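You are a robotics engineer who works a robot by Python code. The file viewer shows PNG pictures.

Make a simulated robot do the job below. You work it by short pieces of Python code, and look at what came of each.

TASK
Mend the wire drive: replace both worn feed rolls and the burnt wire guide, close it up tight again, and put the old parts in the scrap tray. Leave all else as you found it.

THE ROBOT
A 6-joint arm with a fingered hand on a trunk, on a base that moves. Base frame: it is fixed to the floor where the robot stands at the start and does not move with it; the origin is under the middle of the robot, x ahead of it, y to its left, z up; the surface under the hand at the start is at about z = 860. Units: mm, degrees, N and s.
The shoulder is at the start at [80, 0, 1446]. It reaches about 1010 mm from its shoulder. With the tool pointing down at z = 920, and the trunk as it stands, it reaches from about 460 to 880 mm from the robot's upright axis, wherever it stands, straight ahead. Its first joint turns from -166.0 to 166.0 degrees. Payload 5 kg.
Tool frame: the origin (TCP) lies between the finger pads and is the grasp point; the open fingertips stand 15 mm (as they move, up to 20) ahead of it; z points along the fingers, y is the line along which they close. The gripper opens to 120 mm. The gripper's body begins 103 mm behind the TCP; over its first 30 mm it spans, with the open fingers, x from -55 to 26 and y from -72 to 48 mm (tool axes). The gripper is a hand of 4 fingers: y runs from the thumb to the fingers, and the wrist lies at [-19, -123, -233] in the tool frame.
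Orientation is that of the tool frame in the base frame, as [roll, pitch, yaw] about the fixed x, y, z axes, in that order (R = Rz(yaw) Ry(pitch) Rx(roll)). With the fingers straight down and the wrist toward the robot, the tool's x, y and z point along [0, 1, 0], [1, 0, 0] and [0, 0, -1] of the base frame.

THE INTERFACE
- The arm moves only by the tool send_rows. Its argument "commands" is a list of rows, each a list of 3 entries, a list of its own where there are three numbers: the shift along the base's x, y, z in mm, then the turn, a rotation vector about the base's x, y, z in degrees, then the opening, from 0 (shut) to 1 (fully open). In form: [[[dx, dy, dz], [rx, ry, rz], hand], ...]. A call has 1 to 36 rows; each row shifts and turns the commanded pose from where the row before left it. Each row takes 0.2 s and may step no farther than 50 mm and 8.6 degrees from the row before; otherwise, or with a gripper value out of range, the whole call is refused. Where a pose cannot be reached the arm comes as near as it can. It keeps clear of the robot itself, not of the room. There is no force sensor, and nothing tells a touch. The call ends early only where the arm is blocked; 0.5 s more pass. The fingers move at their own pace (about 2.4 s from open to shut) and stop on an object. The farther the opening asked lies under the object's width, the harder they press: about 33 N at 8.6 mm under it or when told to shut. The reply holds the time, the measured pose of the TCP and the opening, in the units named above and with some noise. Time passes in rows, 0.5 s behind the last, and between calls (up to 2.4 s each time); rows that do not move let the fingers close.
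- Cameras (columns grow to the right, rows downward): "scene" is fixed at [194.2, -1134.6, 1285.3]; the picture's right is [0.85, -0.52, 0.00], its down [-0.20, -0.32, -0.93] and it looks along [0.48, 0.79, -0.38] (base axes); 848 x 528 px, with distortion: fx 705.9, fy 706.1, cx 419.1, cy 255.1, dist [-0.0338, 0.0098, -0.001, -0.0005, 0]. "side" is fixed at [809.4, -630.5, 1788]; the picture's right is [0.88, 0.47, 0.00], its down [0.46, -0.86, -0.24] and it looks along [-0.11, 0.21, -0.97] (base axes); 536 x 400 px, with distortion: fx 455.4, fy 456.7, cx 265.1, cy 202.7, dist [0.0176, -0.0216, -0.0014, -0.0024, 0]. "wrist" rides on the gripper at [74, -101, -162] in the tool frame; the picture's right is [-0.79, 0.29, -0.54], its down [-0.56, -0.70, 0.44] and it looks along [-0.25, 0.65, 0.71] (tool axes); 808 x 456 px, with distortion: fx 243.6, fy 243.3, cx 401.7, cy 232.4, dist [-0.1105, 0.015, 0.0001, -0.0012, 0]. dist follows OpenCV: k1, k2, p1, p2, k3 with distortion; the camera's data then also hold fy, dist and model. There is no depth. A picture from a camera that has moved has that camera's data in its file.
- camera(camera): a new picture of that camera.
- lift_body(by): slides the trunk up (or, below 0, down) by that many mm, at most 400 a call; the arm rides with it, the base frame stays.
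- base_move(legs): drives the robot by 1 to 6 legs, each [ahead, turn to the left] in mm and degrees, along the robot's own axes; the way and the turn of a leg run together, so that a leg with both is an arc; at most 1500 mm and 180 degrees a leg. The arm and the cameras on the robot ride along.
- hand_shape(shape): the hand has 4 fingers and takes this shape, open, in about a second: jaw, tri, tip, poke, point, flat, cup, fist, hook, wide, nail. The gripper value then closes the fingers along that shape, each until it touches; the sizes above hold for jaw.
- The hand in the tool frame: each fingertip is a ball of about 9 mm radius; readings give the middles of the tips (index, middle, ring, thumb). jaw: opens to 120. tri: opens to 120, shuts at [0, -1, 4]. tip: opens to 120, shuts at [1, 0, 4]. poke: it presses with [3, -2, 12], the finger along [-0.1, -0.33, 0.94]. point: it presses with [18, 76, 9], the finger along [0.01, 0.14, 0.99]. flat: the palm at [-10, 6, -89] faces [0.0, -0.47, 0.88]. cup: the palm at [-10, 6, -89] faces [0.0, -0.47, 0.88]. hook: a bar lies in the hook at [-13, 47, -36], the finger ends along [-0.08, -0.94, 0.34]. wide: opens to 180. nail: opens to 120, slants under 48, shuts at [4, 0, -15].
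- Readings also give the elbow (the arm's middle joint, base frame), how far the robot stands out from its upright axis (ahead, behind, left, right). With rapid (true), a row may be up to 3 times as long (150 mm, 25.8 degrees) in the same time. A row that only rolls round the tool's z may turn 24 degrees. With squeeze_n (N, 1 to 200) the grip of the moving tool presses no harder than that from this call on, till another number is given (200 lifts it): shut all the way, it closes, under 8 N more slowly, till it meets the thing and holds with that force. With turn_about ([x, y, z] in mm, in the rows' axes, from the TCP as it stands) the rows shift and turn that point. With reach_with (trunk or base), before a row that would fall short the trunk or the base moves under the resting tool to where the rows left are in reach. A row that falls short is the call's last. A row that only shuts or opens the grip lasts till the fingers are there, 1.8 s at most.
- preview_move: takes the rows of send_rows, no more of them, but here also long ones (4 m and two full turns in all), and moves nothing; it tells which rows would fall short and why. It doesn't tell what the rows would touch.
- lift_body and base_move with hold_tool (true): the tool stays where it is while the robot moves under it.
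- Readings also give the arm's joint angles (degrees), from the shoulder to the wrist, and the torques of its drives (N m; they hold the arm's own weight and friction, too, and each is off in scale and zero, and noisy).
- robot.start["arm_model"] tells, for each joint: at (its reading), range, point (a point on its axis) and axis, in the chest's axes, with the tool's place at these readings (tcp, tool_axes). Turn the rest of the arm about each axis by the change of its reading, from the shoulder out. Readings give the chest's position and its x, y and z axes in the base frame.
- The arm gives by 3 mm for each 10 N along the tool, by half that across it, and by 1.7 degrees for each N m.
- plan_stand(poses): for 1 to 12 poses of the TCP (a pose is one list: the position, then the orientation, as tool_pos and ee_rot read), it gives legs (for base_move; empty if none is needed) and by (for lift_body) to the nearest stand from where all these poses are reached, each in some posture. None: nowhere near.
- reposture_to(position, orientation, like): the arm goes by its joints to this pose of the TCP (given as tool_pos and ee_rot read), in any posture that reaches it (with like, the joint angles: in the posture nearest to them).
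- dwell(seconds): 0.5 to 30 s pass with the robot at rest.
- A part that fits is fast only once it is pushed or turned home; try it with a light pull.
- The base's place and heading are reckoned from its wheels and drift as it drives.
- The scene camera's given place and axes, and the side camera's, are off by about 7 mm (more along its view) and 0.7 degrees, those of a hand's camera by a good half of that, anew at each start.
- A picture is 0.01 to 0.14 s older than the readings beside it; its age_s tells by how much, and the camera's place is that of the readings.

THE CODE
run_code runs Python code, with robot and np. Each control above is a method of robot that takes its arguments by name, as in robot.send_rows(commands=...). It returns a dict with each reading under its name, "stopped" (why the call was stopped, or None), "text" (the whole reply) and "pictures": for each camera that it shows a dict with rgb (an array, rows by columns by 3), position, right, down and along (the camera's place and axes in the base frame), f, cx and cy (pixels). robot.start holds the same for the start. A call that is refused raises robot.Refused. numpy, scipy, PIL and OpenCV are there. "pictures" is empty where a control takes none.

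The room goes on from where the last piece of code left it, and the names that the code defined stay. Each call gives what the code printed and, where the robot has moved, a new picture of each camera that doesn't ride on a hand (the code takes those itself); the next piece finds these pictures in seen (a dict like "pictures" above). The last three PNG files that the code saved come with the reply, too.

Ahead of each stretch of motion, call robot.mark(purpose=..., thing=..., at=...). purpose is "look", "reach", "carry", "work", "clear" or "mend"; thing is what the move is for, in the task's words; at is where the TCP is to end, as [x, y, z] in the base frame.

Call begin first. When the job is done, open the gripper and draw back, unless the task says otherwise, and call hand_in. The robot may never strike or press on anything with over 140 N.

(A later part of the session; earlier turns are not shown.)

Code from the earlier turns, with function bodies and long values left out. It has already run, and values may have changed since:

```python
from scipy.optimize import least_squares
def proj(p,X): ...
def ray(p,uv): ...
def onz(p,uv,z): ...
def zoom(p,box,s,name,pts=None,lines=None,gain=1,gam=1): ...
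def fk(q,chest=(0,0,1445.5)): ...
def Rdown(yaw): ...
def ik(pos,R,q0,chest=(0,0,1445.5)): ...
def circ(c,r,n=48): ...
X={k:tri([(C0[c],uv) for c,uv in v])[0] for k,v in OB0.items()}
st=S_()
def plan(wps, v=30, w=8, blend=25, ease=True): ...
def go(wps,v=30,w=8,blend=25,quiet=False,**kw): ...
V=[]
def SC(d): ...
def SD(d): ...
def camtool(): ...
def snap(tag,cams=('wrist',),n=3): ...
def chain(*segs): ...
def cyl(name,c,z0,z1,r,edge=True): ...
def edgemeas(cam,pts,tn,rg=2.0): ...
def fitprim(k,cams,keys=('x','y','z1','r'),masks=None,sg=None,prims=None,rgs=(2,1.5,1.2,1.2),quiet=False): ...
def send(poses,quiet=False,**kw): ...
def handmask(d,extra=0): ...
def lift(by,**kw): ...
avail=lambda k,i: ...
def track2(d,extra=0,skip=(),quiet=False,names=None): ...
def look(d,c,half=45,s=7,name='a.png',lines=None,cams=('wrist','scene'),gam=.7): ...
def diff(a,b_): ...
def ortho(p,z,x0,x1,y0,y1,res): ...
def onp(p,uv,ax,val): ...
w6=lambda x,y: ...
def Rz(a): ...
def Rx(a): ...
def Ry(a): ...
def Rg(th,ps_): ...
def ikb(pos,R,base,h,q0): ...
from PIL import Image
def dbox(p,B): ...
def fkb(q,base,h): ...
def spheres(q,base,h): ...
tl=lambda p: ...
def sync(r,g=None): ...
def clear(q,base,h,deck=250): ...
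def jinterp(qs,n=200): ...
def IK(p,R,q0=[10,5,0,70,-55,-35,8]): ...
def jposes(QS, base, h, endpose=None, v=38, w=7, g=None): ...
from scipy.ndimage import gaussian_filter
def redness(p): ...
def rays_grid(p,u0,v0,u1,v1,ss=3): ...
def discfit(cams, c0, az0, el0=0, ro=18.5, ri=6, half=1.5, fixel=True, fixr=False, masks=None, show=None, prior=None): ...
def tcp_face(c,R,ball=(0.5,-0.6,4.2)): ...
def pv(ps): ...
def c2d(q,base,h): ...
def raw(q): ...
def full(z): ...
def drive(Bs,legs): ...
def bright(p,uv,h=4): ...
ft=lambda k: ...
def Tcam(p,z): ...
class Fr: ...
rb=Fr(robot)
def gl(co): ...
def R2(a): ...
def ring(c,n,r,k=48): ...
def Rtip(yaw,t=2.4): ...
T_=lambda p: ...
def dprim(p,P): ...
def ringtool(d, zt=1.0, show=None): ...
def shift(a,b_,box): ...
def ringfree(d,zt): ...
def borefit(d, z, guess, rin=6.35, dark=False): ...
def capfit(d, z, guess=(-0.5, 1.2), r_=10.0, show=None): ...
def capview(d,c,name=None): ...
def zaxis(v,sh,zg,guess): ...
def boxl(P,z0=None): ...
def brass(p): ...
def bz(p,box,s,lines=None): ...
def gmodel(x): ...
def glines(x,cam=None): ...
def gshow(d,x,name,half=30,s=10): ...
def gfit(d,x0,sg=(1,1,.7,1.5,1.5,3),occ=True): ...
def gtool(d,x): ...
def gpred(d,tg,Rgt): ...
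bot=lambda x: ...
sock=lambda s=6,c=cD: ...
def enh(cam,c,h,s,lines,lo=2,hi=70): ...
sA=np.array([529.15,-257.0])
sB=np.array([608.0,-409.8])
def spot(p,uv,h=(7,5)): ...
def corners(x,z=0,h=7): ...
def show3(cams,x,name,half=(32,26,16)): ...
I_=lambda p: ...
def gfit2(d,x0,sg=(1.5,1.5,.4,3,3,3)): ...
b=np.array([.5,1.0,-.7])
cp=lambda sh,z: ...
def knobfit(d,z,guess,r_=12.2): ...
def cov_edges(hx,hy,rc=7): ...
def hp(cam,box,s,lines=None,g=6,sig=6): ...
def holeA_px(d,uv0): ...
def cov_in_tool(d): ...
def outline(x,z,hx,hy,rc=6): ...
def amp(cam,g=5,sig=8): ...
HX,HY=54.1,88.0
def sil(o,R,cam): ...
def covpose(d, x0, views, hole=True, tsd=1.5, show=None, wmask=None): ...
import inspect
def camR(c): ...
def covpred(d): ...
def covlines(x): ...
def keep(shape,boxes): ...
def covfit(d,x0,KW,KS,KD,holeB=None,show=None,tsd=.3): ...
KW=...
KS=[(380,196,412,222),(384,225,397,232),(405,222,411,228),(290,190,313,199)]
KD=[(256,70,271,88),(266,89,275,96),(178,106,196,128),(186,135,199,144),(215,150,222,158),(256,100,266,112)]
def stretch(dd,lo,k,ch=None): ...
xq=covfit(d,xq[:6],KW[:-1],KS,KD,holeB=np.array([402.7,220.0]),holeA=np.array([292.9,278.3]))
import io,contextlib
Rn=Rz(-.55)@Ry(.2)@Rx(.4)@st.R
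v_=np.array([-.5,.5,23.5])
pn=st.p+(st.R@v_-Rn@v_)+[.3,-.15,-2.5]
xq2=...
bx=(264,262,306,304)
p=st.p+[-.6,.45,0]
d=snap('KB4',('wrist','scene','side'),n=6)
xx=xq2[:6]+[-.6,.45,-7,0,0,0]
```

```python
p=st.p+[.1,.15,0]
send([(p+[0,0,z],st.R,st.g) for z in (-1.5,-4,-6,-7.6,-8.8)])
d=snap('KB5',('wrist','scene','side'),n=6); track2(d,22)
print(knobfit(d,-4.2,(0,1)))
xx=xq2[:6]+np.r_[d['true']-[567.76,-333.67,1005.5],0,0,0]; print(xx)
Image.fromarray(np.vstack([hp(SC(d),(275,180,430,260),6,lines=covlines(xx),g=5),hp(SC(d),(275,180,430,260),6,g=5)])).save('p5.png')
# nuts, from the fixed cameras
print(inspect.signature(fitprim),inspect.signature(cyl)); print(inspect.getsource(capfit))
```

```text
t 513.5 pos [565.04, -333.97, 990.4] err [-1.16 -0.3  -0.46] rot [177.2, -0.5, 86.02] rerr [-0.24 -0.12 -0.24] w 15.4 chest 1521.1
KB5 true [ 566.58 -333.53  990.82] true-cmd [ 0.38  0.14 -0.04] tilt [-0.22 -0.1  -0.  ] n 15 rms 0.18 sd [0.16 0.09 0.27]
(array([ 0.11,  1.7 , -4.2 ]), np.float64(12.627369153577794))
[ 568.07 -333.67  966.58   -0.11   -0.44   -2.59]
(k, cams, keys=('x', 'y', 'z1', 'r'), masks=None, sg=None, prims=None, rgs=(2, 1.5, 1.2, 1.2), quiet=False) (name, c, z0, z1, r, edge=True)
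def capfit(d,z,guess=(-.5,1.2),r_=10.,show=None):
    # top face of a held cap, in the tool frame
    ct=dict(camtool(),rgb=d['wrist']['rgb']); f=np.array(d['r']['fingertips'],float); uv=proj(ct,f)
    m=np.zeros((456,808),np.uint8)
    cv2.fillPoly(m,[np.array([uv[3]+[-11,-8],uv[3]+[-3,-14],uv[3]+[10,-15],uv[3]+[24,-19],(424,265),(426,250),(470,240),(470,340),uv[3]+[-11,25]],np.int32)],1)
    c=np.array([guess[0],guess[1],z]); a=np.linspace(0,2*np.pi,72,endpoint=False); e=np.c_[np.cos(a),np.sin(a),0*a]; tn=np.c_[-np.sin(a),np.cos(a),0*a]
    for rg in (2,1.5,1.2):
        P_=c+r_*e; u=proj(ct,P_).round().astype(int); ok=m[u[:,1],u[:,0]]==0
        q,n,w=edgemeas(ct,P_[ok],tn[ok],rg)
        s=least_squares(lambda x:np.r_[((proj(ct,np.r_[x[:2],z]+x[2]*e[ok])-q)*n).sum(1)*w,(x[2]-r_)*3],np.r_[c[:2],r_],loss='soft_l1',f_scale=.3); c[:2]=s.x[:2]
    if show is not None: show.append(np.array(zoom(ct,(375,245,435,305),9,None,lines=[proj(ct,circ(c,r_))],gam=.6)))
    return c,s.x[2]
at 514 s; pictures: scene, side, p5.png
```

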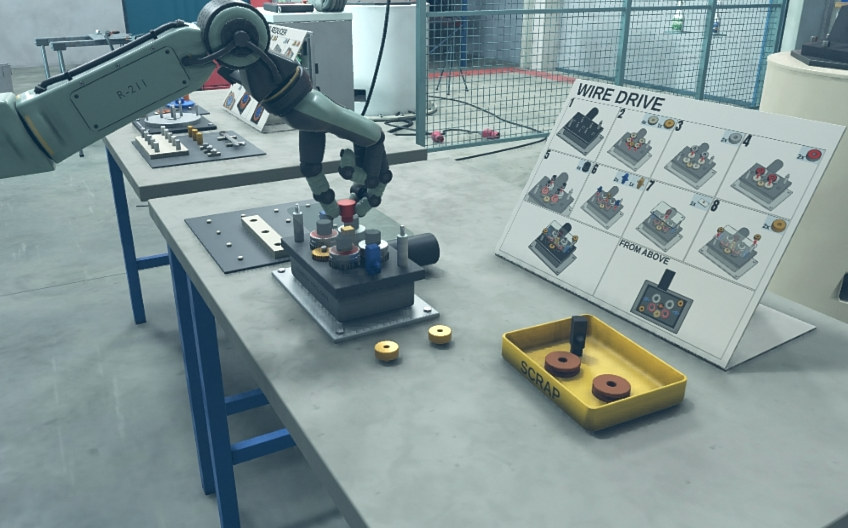

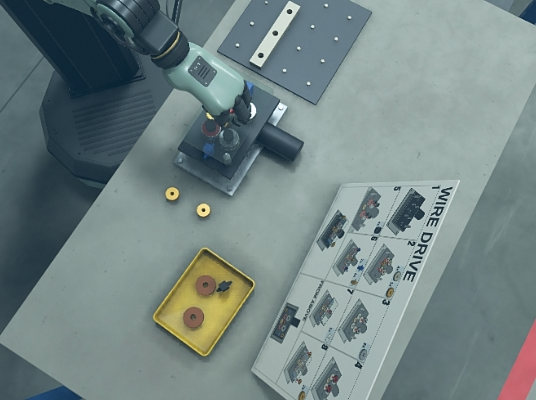

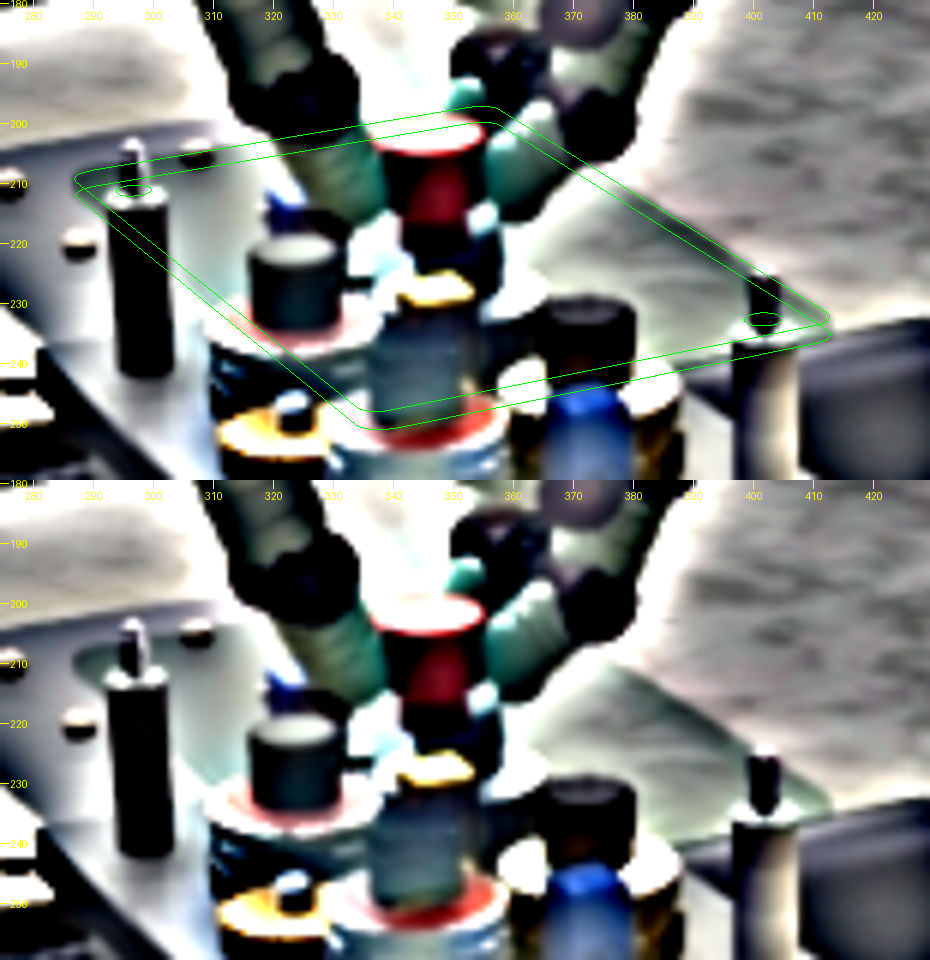

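```python
dq=[v for v in V if v['tag']=='KB2'][-1]
for k in ('pA','pB'):
    p_=X[k]
    L=[circ(np.r_[p_[:2],876],14),circ(np.r_[p_[:2],866],14)]
    im=look(dq,np.r_[p_[:2],872],half=24,s=10,name=None,lines=L,cams=('wrist','scene','side'),gam=1)
    if k=='pA': im0=im
Image.fromarray(np.vstack([im0,im])).save('p6.png')
```

```text
at 514 s; pictures: p6.png
```

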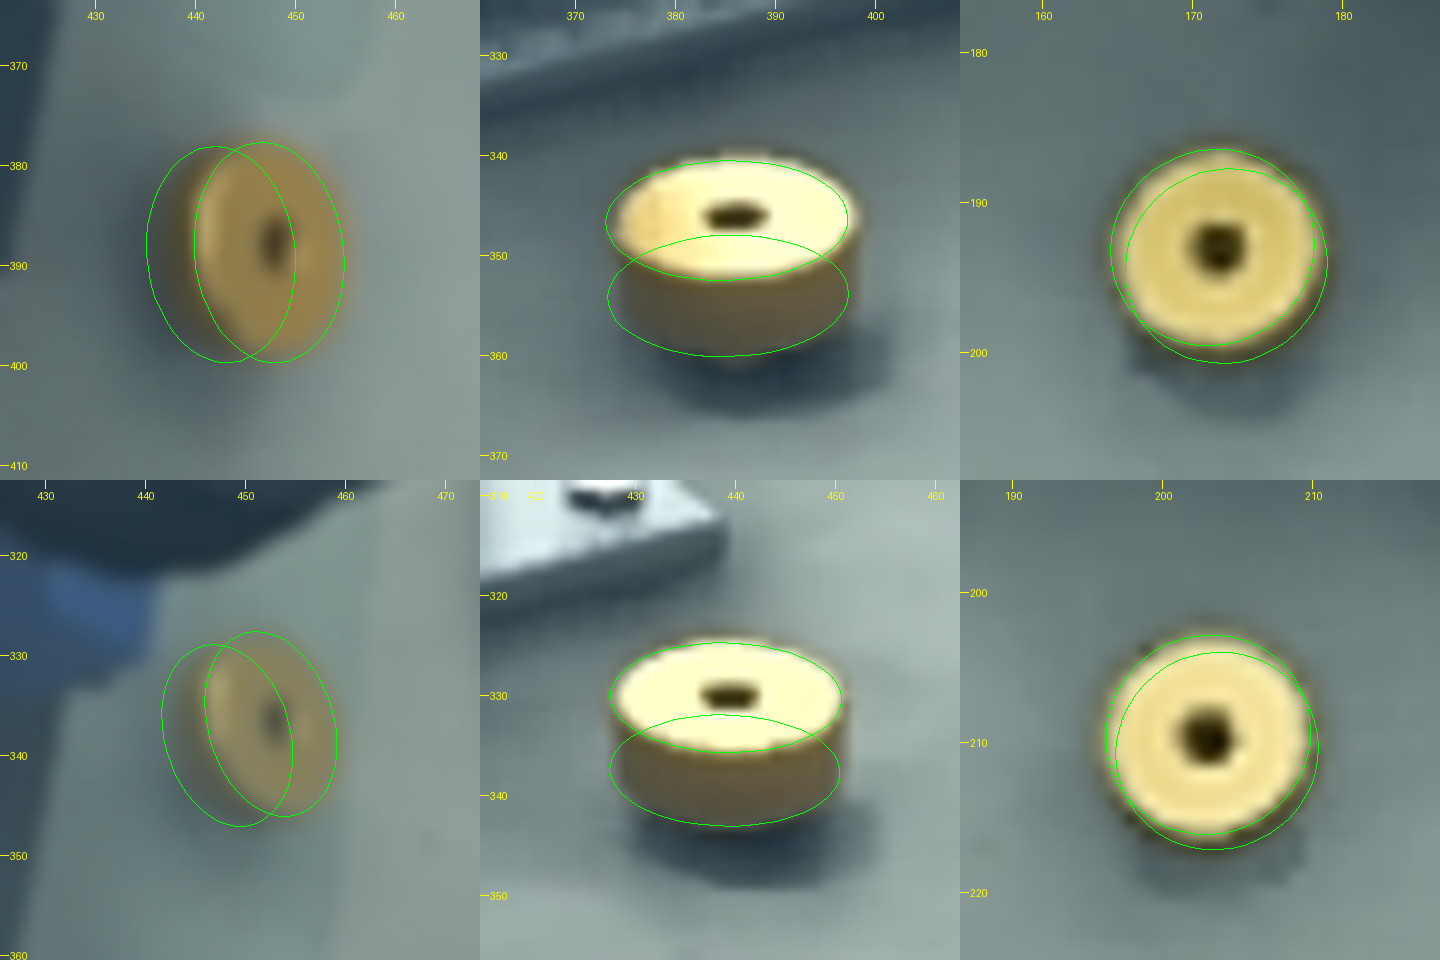

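```python
PN={}
for k in ('pA','pB'):
    PN[k]=dict(t='c',c=X[k][:2].copy(),z0=866.2,z1=876.2,r=14.,edge=True)
    fitprim(k,[SC(dq),SD(dq),dq['cam']],('x','y','z','r'),prims=PN)
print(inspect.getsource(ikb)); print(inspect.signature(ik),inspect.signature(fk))
print(st.last['joint angles'],st.last["joints allow a turn about the tool's z of"], st.last['trunk travel left (down, up)'])
print([(j['range']) for j in robot.start['arm_model']['joints']] if 'joints' in robot.start['arm_model'] else robot.start['arm_model'])
```

```text
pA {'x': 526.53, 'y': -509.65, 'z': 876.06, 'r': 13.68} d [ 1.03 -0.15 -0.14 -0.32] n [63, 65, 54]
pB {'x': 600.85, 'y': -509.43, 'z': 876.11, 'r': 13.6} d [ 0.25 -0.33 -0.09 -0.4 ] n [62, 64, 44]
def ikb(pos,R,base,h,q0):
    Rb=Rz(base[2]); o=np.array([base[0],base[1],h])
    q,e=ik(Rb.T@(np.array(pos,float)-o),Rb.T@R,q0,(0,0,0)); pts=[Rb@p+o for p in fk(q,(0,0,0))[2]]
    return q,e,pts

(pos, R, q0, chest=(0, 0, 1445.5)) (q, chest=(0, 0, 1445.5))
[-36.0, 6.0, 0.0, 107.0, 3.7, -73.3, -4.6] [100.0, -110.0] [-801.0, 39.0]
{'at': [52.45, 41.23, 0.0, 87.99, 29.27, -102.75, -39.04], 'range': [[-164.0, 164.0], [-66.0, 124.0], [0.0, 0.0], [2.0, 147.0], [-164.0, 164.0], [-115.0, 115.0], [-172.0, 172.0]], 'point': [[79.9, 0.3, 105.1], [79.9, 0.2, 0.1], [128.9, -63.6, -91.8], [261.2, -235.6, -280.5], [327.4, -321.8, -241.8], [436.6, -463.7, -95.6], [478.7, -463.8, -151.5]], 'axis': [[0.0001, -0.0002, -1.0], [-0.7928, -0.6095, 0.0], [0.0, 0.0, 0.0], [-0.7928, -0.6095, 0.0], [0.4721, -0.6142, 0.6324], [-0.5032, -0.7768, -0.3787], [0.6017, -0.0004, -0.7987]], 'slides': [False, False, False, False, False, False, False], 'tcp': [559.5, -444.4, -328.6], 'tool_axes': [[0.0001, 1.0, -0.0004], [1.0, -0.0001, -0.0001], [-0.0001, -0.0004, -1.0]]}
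at 514 s; pictures: none, as the robot has not moved
```

```python
import re
def rollrange(xy,z,y0=80):
    out=[]
    for tgt_ in (-120,260):
        ps=[(np.r_[st.p[:2],1030.],st.R,st.g),(np.r_[xy[:2],1030.],Rdown(y0),st.g),(np.r_[xy[:2],z],Rdown(y0),st.g)]
        ys=np.arange(y0,tgt_,6*np.sign(tgt_-y0))[1:34]
        ps+=[(np.r_[xy[:2],z],Rdown(y),st.g) for y in ys]
        t=pv(ps); t=t if isinstance(t,str) else t['text']
        print(xy[:2],z,t[:420].replace('\n',' | ')); m=re.search(r'rows? (\d+)',t)
        out.append(ys[int(m.group(1))-4] if m else None)
    return out
print(rollrange(sB,990)); print(rollrange(sA,990))
```

```text
[ 608.  -409.8] 990 would fall short: row 29, 30, 31, 32, 33, 34, 35, 36 (row 29: the arm is stretched; short by 2.0 mm and 7.0 degrees; no clear posture reaches the last pose from here; it does with the tool turned by [-14.0, -27.0, 0.0] degrees about the base axes; with reach_with the robot looks for a place from which the rows are in reach) | fingertips at the last pose, as now bent (base frame): [[594.0, -400.0, 984.0], [604.0, -379.0
[ 608.  -409.8] 990 would fall short: row 25, 26, 27, 28, 29, 30, 31, 32 (row 25: the arm is stretched; short by 1.0 mm and 6.0 degrees; no clear posture reaches the last pose from here; with reach_with the robot looks for a place from which the rows are in reach) | fingertips at the last pose, as now bent (base frame): [[595.0, -404.0, 984.0], [601.0, -381.0, 985.0], [627.0, -366.0, 1066.0], [631.0, -402.0, 986.0]]
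[np.int64(-76), np.int64(212)]
[ 529.15 -257.  ] 990 would fall short: row 17, 18, 19, 20, 21, 22, 23, 24, 25, 26, 27, 28, 29, 30, 31, 32, 33, 34, 35, 36 (row 17: joint 5 at its end (1 is at the shoulder); short by 2.0 mm and 3.0 degrees; no clear posture reaches the last pose from here; it does with the base 600.0 mm ahead and 0.0 to the left; with reach_with the robot looks for a place from which the rows are in reach) | fingertips at the last pose, as now bent (base f
[ 529.15 -257.  ] 990 would fall short: row 23, 24, 25, 26, 27, 28, 29, 30, 31, 32 (row 23: joint 5 at its end (1 is at the shoulder); short by 1.0 mm and 5.0 degrees; no clear posture reaches the last pose from here; it does with the base 600.0 mm ahead and 0.0 to the left; with reach_with the robot looks for a place from which the rows are in reach) | fingertips at the last pose, as now bent (base frame): [[513.0, -252.0, 984.0], [519.0, 
[np.int64(-4), np.int64(200)]
at 514 s; pictures: scene, side
```

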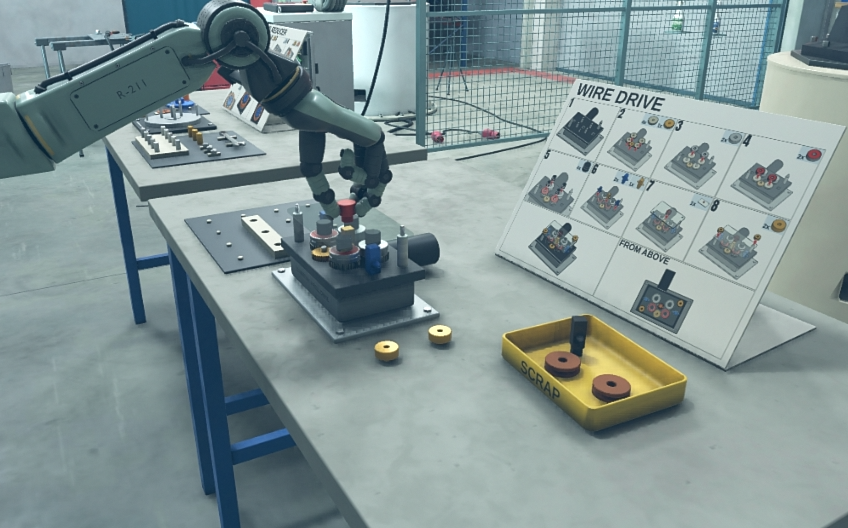

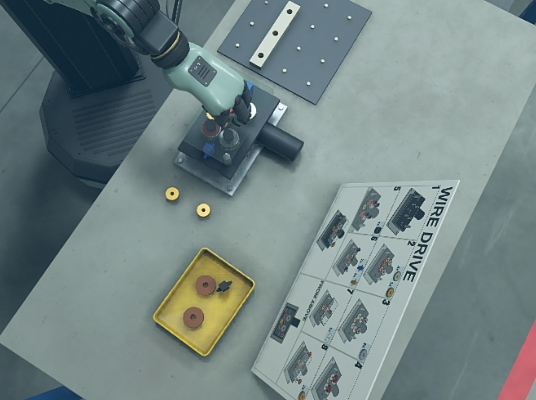

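```python
nB=np.array([600.85,-509.43,876.1]); nA=np.array([526.53,-509.65,876.06])
rb.mark(purpose='clear',thing='cover',at=[566.,-334.,1025.])
def tcpfor(c,yaw,z,off=(-.4,.9)): 
    o=Rdown(yaw)@np.r_[off,0]; return np.r_[c[0]-o[0],c[1]-o[1],z]
h=tcpfor(nB,85,898)-b
ps=chain(('g',.36),([(st.p+[0,0,32],None,None)],dict(v=22)))
send(ps[:1],quiet=True)
ps=plan([(st.p+[0,0,36],None,None),([596,-490,1022],Rdown(85),None),([h[0],h[1],985],None,None),(h,None,None)],v=34,blend=22)
for p,R,g in ps: print(p.round(0),end=' ')
print(pv(ps))
print(st.last['fingertips'],st.last['grip_width'])
```

```text
[ 566. -334. 1009.] [ 569. -348. 1026.] [ 575. -379. 1025.] [ 581. -411. 1024.] [ 587. -443. 1023.] [ 593. -474. 1022.] [ 597. -498. 1007.] [ 599. -509.  978.] [ 599. -510.  946.] [ 599. -510.  913.] [ 599. -510.  899.] every row is in reach
fingertips at the last pose, as now bent (base frame): [[638.0, -487.0, 894.0], [637.0, -510.0, 893.0], [597.0, -529.0, 964.0], [575.0, -494.0, 894.0]]
[[11.0, 30.3, 4.2], [-10.6, 30.7, 4.7], [-32.7, -8.2, -65.8], [-0.6, -32.1, 3.5]] 43.5
at 515 s; pictures: scene, side
```

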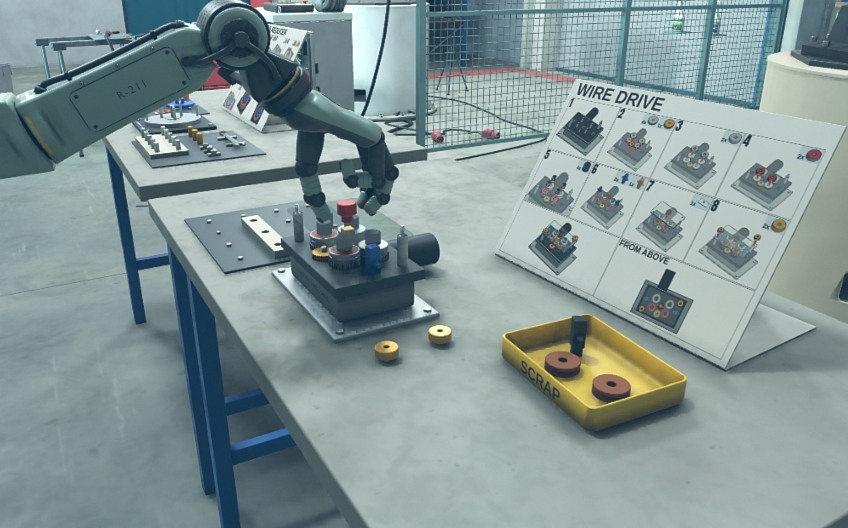

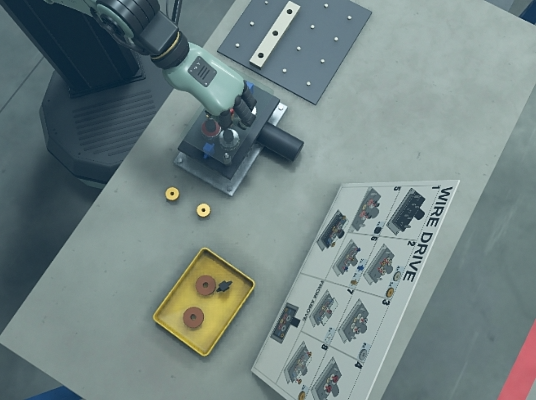

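```python
rb.mark(purpose='reach',thing='cover nut',at=[600.,-509.5,877.5])
send(ps)
d=snap('NB0',('wrist','scene','side'),n=4); track2(d,10)
PN['t']=dict(PN['pB'],c=PN['pB']['c'].copy()); fitprim('t',[d['cam']],('x','y'),masks=[handmask(d,10)],prims={'t':PN['t']})
look(d,nB,half=50,s=7,name='p7.png',lines=[circ(nB,13.7)],gam=.8); Image.fromarray(d['wrist']['rgb']).save('p8.png')
```

```text
t 517.8 pos [599.09, -511.35, 897.6] err [-0.4 -1.4 -1.1] rot [180.0, -0.2, 84.92] rerr [ 0.2  -0.02 -0.08] w 43.4 chest 1521.1
NB0 true [ 601.   -509.56  897.53] true-cmd [ 1.51  0.4  -1.17] tilt [ 0.15  0.   -0.03] n 6 rms 0.39 sd [0.18 0.13 0.24]
t {'x': 599.92, 'y': -508.55} d [-0.93  0.88] n [23]
at 518 s; pictures: scene, side, p7.png, p8.png
```

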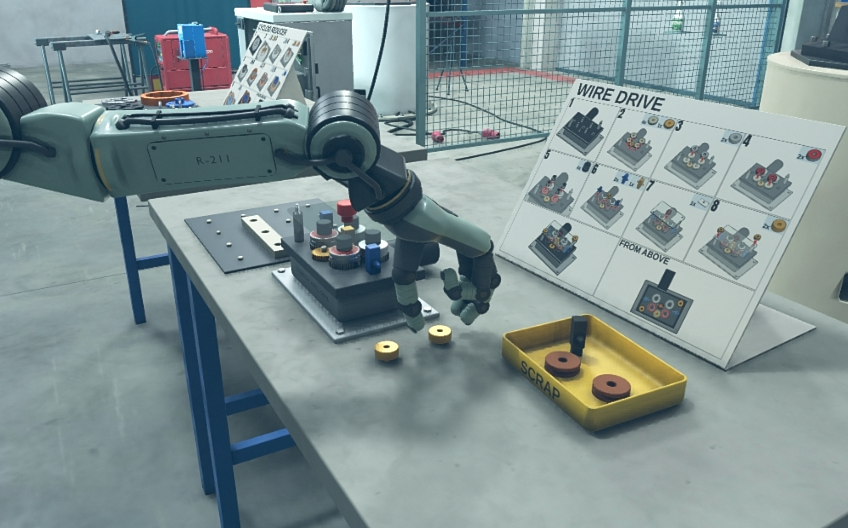

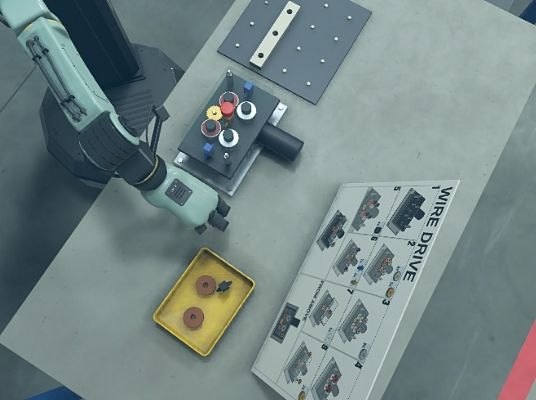

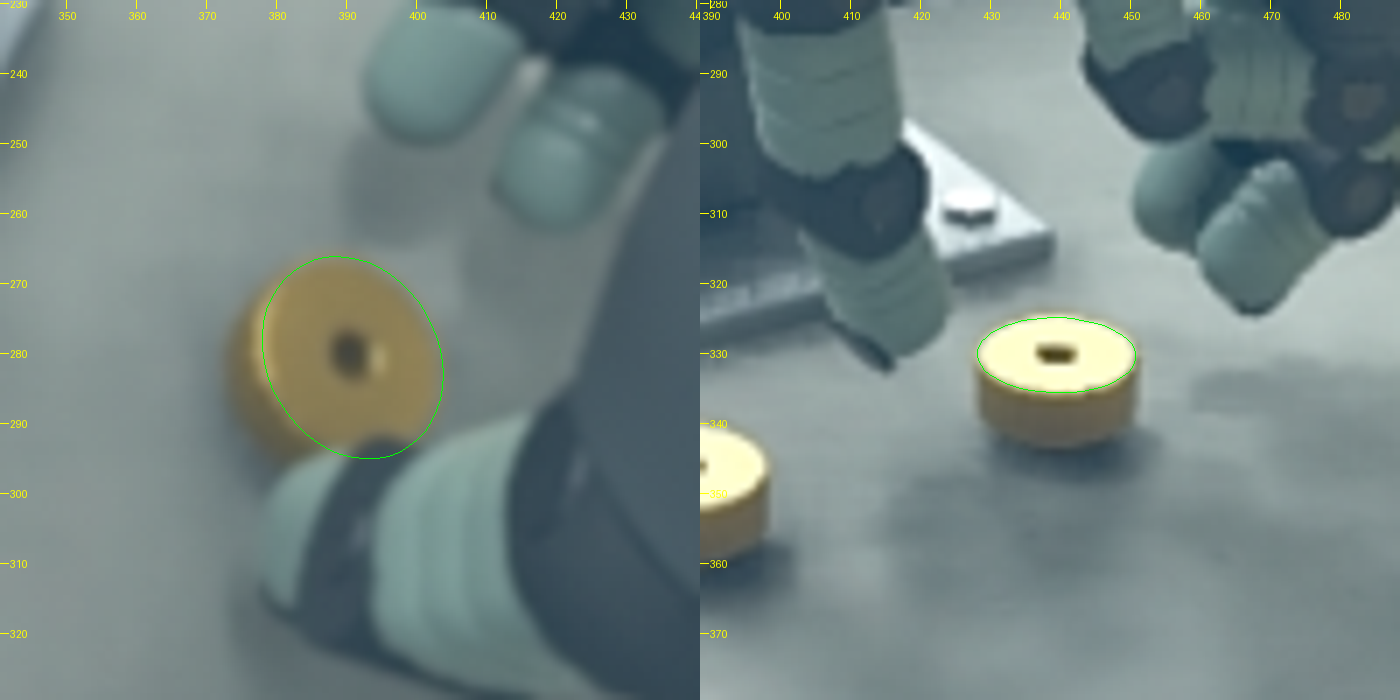

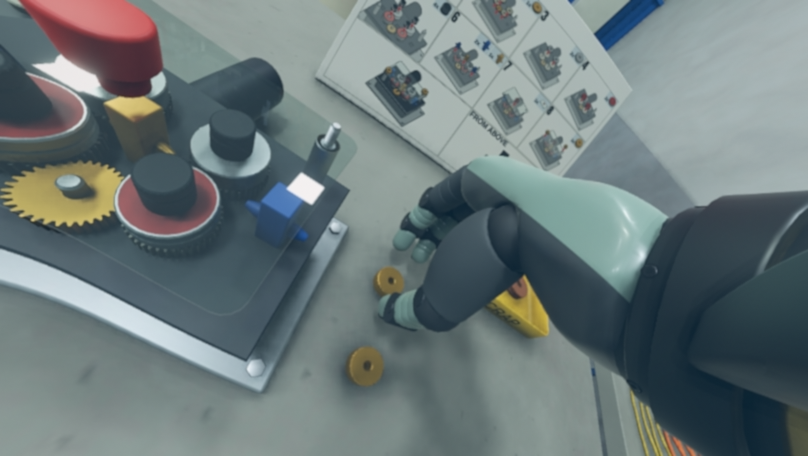

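```python
p=np.r_[st.p[:2]+[-1.1,.6],878.3]
send(chain(([(p,None,.33)],dict(v=9)),('g',0.04)),squeeze_n=20)
print(st.last['fingertips'])
d=snap('NB1',('wrist','scene','side'),n=4); track2(d,10)
look(d,nB,half=50,s=7,name='p7.png',lines=[circ(nB,13.7)],gam=.8)
```

```text
t 520.2 pos [596.5, -511.0, 878.1] err [-1.89 -1.65 -0.2 ] rot [179.9, -0.2, 84.92] rerr [ 0.19 -0.12 -0.08] w 20.7 chest 1521.1
[[12.3, 18.5, 3.9], [-10.6, 19.3, 4.9], [-33.2, -7.8, -71.9], [1.0, -18.1, 2.8]]
NB1 true [ 598.67 -508.26  877.75] true-cmd [ 0.28  1.1  -0.55] tilt [ 0.14 -0.05 -0.12] n 4 rms 0.42 sd [0.2  0.15 0.23]
at 520 s; pictures: scene, side, p7.png
```

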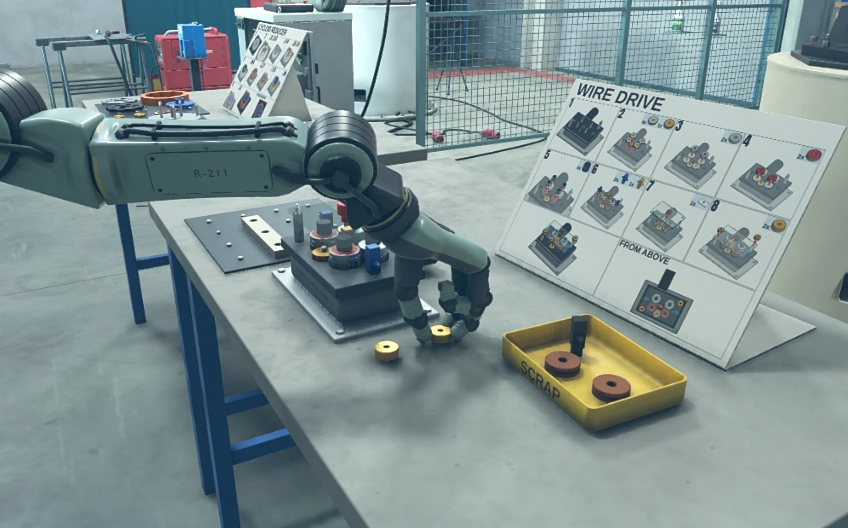

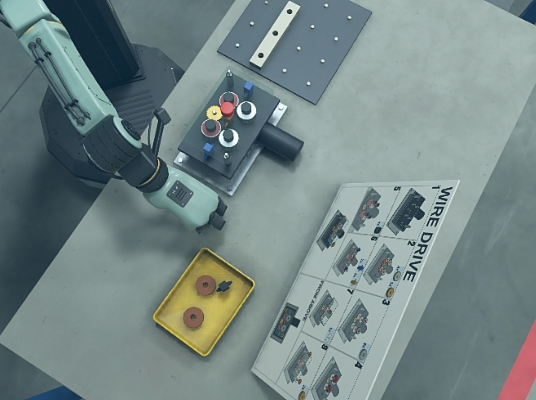

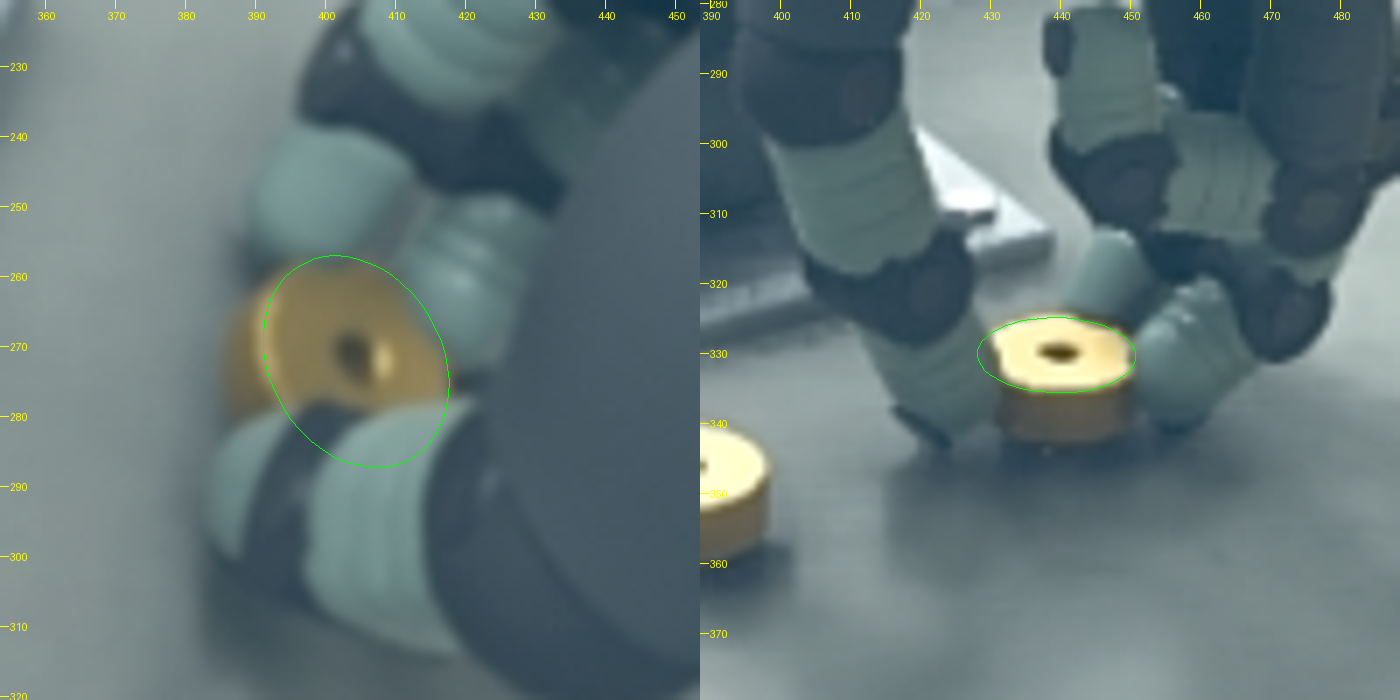

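```python
dNB1=d
rb.mark(purpose='carry',thing='cover nut',at=[608.,-410.,992.])
send(chain(([(st.p+[0,0,14],None,None)],dict(v=9,ease=False)),([([601,-500,1005],None,None)],dict(v=30))))
print(st.last['fingertips'])
d=snap('NB2',('wrist','scene','side'),n=6); track2(d,10)
c=d['true']+d['trueR']@[0.5,2,1.6]
look(d,c,half=35,s=10,name='p7.png',lines=[circ(c,13.7),circ(c-[0,0,10],13.7),circ(c-[0,0,15],6)],gam=.8)
look(d,c,half=35,s=10,name='p8.png',gam=.8)
```

```text
t 522.1 pos [601.71, -499.89, 1002.4] err [ 0.71  0.11 -2.6 ] rot [179.9, -0.1, 84.92] rerr [ 0.09 -0.11 -0.08] w 18.5 chest 1521.1
[[11.8, 17.2, 3.7], [-10.6, 19.3, 4.9], [-33.1, -5.4, -78.7], [0.1, -18.6, 3.9]]
NB2 true [ 602.21 -497.8  1002.71] true-cmd [ 1.21  2.2  -2.29] tilt [ 0.03 -0.1  -0.08] n 11 rms 0.28 sd [0.17 0.13 0.34]
at 522 s; pictures: scene, side, p7.png, p8.png
```

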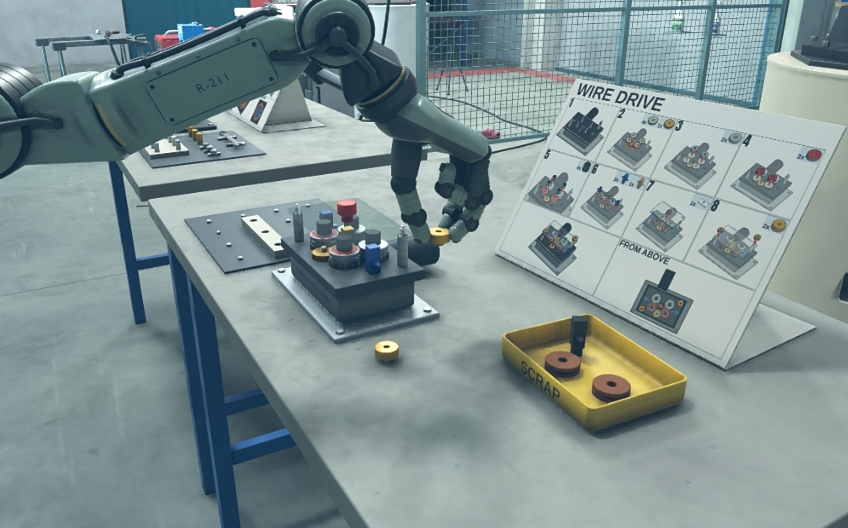

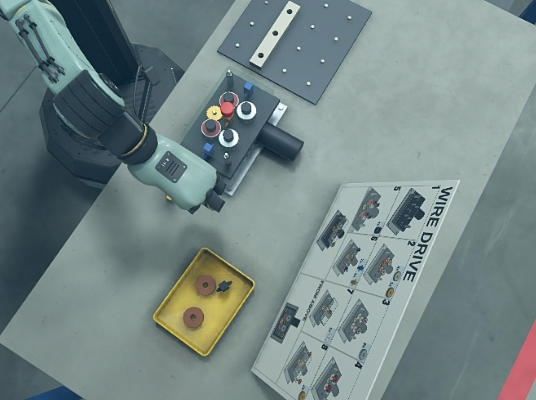

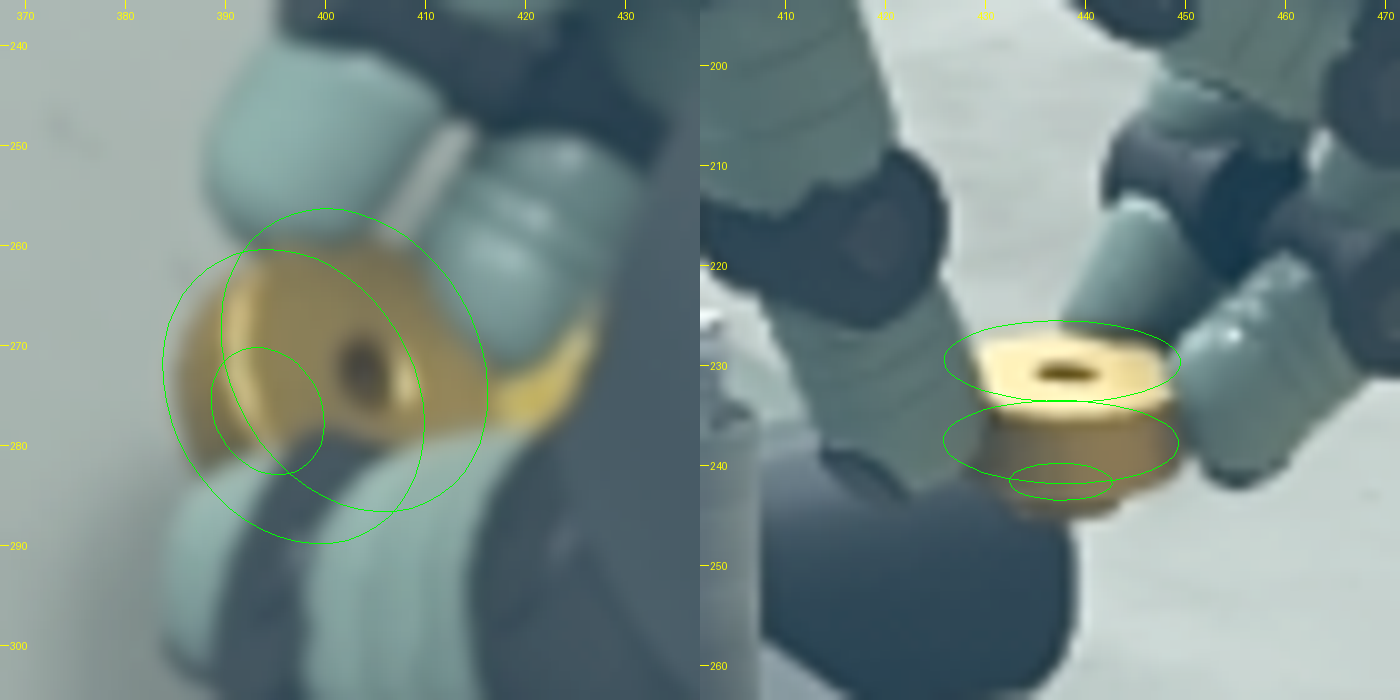

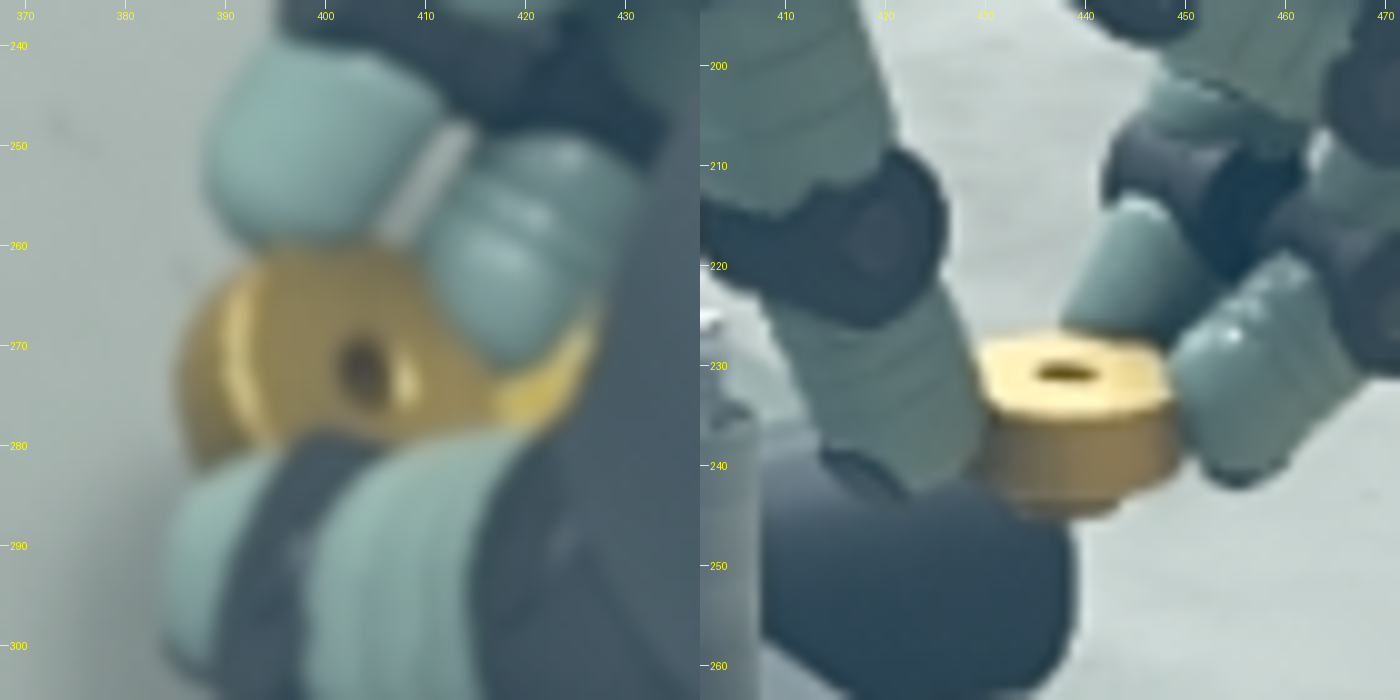

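```python
def darkc(p,uv,h=5):
    g=p['rgb'].astype(float); g=gaussian_filter(g[:,:,0],.5); u,v=int(round(uv[0])),int(round(uv[1])); s=g[v-h:v+h+1,u-h:u+h+1]
    gy,gx=np.mgrid[-h:h+1,-h:h+1]; hi=np.percentile(s,70); w=np.clip((hi-s)/(hi-s[h-2:h+3,h-2:h+3].min())-.35,0,.45)
    from scipy.ndimage import label
    L,n=label(w>0); i=np.unravel_index(np.argmin(s[h-2:h+3,h-2:h+3]),(5,5)); w=w*(L==L[i[0]+h-2,i[1]+h-2])
    return np.array([u+(w*gx).sum()/w.sum(),v+(w*gy).sum()/w.sum()])
def tri2(c1,u1,c2,u2):
    A=np.zeros((3,3)); y=np.zeros(3)
    for c,u,w in ((c1,u1,1.5),(c2,u2,1)):
        r=ray(c,u); r=r/np.linalg.norm(r); M=(np.eye(3)-np.outer(r,r))*w; A+=M; y+=M@c['position']
    x=np.linalg.solve(A,y); return x,proj(c1,x)[0]-u1,proj(c2,x)[0]-u2
d2=snap('NB3',('wrist','scene'),n=6); track2(d2,10)
for dd,us in ((dNB1,(439.6,330)),(d,(438,231)),(d2,(438,231))):
    uw=darkc(dd['wrist'],(403.7,272.3)); us=darkc(dd['scene'],us,4)
    x,e1,e2=tri2(dd['cam'],uw,SC(dd),us); print(uw,us,x,'tool',dd['trueR'].T@(x-dd['true']),e1,e2)
```

```text
NB3 true [ 602.21 -497.78 1002.69] true-cmd [ 1.21  2.22 -2.31] tilt [ 0.03 -0.1  -0.08] n 11 rms 0.28 sd [0.17 0.13 0.34]
[403.92 271.26] [439.88 329.92] [ 601.53 -508.83  875.68] tool [-0.32  2.9   2.06] [ 0.19 -0.25] [-0.26  0.22]
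[403.81 272.67] [438.07 230.72] [ 603.82 -498.76 1000.14] tool [-0.82  1.68  2.58] [ 0.03 -0.04] [-0.04  0.04]
[403.8  272.65] [438.07 230.72] [ 603.82 -498.73 1000.12] tool [-0.8   1.69  2.57] [ 0.04 -0.04] [-0.05  0.04]
at 522 s; pictures: none, as the robot has not moved
```

```python
offN=np.array([-.8,1.7]); zN=2.6
h=tcpfor(sB,180,1001,offN)-b
ps=plan([([h[0]-1,h[1]-12,1008],Rdown(168),None),(h,Rdown(180),None)],v=30,w=8,blend=10)
print(len(ps),pv(ps)[:200]); 
send(ps)
d=snap('NB4',('wrist','scene','side'),n=6); track2(d,10)
uw=darkc(d['wrist'],(403.8,272.6)); print(uw,st.last['fingertips'])
c=d['true']+d['trueR']@np.r_[offN,zN]; print(c-np.r_[sB[:2],979.2+15])
look(d,c,half=35,s=10,name='p7.png',lines=[circ(c,13.7),circ(np.r_[sB[:2],979.2],3)],gam=.8); Image.fromarray(d['wrist']['rgb']).save('p8.png')
```

```text
13 every row is in reach
fingertips at the last pose, as now bent (base frame): [[600.0, -382.0, 997.0], [623.0, -379.0, 996.0], [645.0, -403.0, 1079.0], [612.0, -418.0, 998.0]]
t 525.2 pos [605.27, -412.05, 1000.8] err [-1.43  0.45 -0.9 ] rot [179.8, 0.0, -179.78] rerr [0.2  0.   0.22] w 18.9 chest 1521.1
NB4 true [ 606.86 -411.22 1000.16] true-cmd [ 0.16  1.28 -1.54] tilt [ 0.2  -0.    0.29] n 17 rms 0.33 sd [0.13 0.32 0.43]
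[404.39 271.89] [[11.1, 16.6, 4.5], [-12.1, 18.6, 4.9], [-33.1, -5.4, -78.7], [0.1, -18.6, 3.9]]
[-0.35  0.29  3.36]
at 525 s; pictures: scene, side, p7.png, p8.png
```

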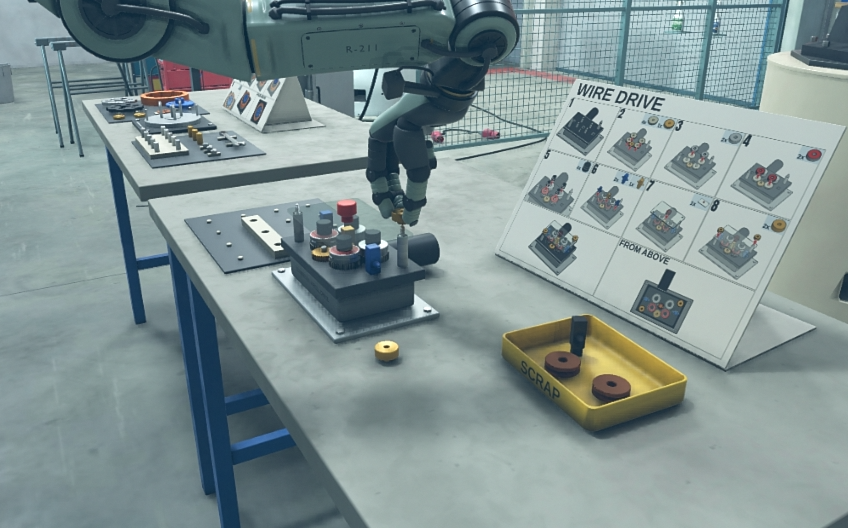

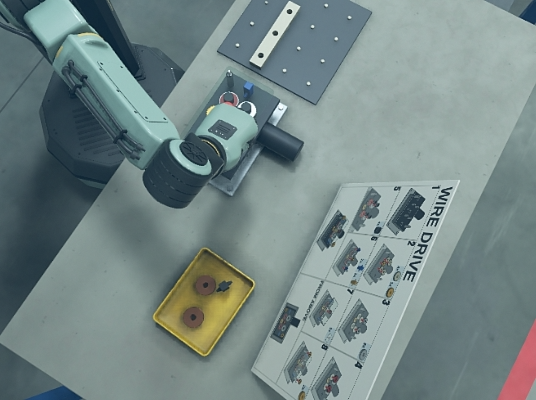

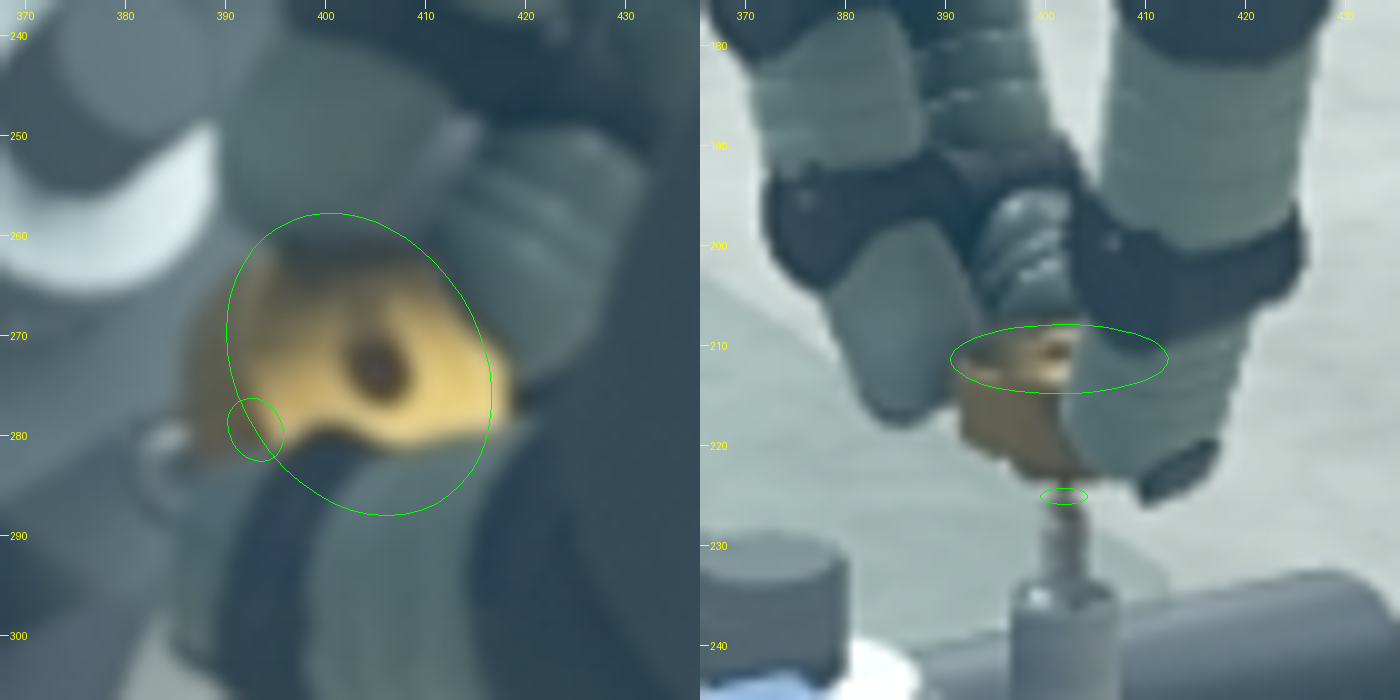

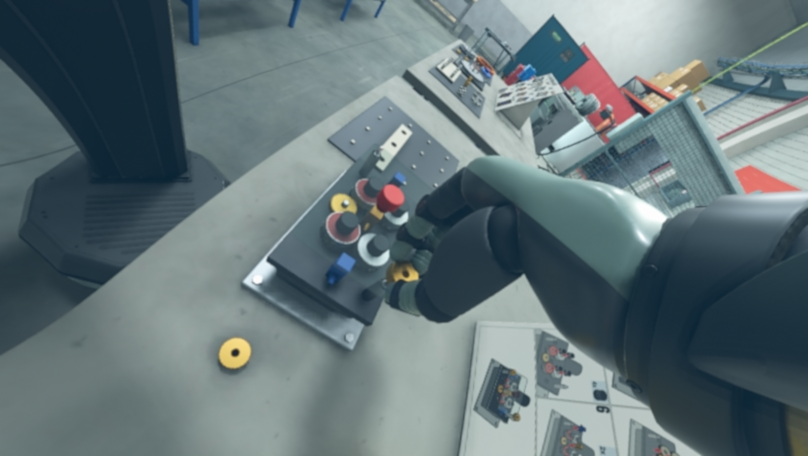

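```python
def holefit(d,uv0,z,r_=3.0,show=None):
    # bore on the top face of a held nut: edge fit in the tool frame
    ct=dict(camtool(),rgb=d['wrist']['rgb']); c=onz(ct,np.array(uv0,float),z)
    a=np.linspace(0,2*np.pi,36,endpoint=False); e=np.c_[np.cos(a),np.sin(a),0*a]; tn=np.c_[-np.sin(a),np.cos(a),0*a]
    for rg in (1.5,1.2,1.):
        q,n,w=edgemeas(ct,c+r_*e,tn,rg)
        s=least_squares(lambda x:np.r_[((proj(ct,np.r_[x[:2],z]+x[2]*e)-q)*n).sum(1)*w,(x[2]-r_)*1],np.r_[c[:2],r_],loss='soft_l1',f_scale=.3); c[:2]=s.x[:2]; r_=s.x[2]
    return c,r_,proj(ct,c)[0]
print(holefit(d2,(403.8,272.6),2.6)); c_,r_,uw=holefit(d,(405,273.6),2.6); print(c_,r_,uw)
g=d['scene']['rgb'][:,:,0]; print(g[206:226,389:406])
x,e1,e2=tri2(d['cam'],uw,SC(d),np.array([401.2,210.5])); print(x,'tool',d['trueR'].T@(x-d['true']),e1,e2)
c=d['true']+d['trueR']@c_; print(c-np.r_[sB[:2],979.2+15])
look(d,c,half=22,s=16,name='p7.png',lines=[circ(c,13.7),circ(c,3),circ(c-[0,0,10],13.7),circ(c-[0,0,15],6.5),circ(np.r_[sB[:2],967],7)],gam=.7)
```

```text
(array([-1.21,  1.54,  2.6 ]), np.float64(2.971996430609533), array([404.14, 273.  ]))
[-2.51  1.8   2.6 ] 3.445709233488414 [405.41 273.52]
[[ 59  58  58  64  56  33  26  47  45  42  40  40  41  42  39  30  27]
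 [ 58  58  58  60  64  44  37  43  40  40  39  37  39  39  44  50  28]
 [ 59  58  56  54  63  51  46  52  57  62  65  61  81  86  89  81  46]
 [ 55  54  49  50  60  58  60  68  71  77  78 107 136 146 134  88  62]
 [ 52  51  47  47  49  49  56  69  82  97 106 106  90  93 103  78  67]
 [ 51  50  54  56  46  48  58  69  82  95  99  88  70  74  89  73  65]
 [ 48  47  64  87  70  63  64  70  84 100 114 128 135 140  94  69  63]
 [ 46  45  62  87  99 109 102  81  87 104 116 148 175 155  88  68  61]
 [ 44  46  62  75  81  86  89  79  77  79  84  96 107 104  78  68  62]
 [ 41  44  63  72  75  78  77  78  76  73  69  61  58  87  75  67  63]
 [ 54  74  91  71  75  77  76  77  76  76  71  59  55  95  73  63  60]
 [118 160 149  78  74  77  76  77  76  75  71  61  55  88  70  62  61]
 [148 168 146  74  73  77  76  77  76  73  73  67  60  76  70  64  62]
 [145 151 146  75  69  72  74  76  77  74  74  71  65  65  72  65  62]
 [140 141 144 115  83  69  68  72  75  73  73  71  68  57  69  68  63]
 [142 142 143 146 143 113  80  83  68  70  72  72  70  61  60  74  66]
 [144 143 142 142 145 146 144 161  80  56  61  64  66  61  57  65  68]
 [144 144 143 141 140 141 144 154 121  71  53  56  56  49  54  56  64]
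 [149 148 148 147 144 140 141 146 149 128 114 123 106  58 101 116 127]
 [154 153 152 151 149 145 143 143 146 148 153 158 117  86 136 182 185]]
[ 608.17 -409.97  998.84] tool [-1.32  1.24  1.32] [-0.45 -0.64] [ 0.8  -0.06]
[1.36 0.41 3.37]
at 525 s; pictures: p7.png
```

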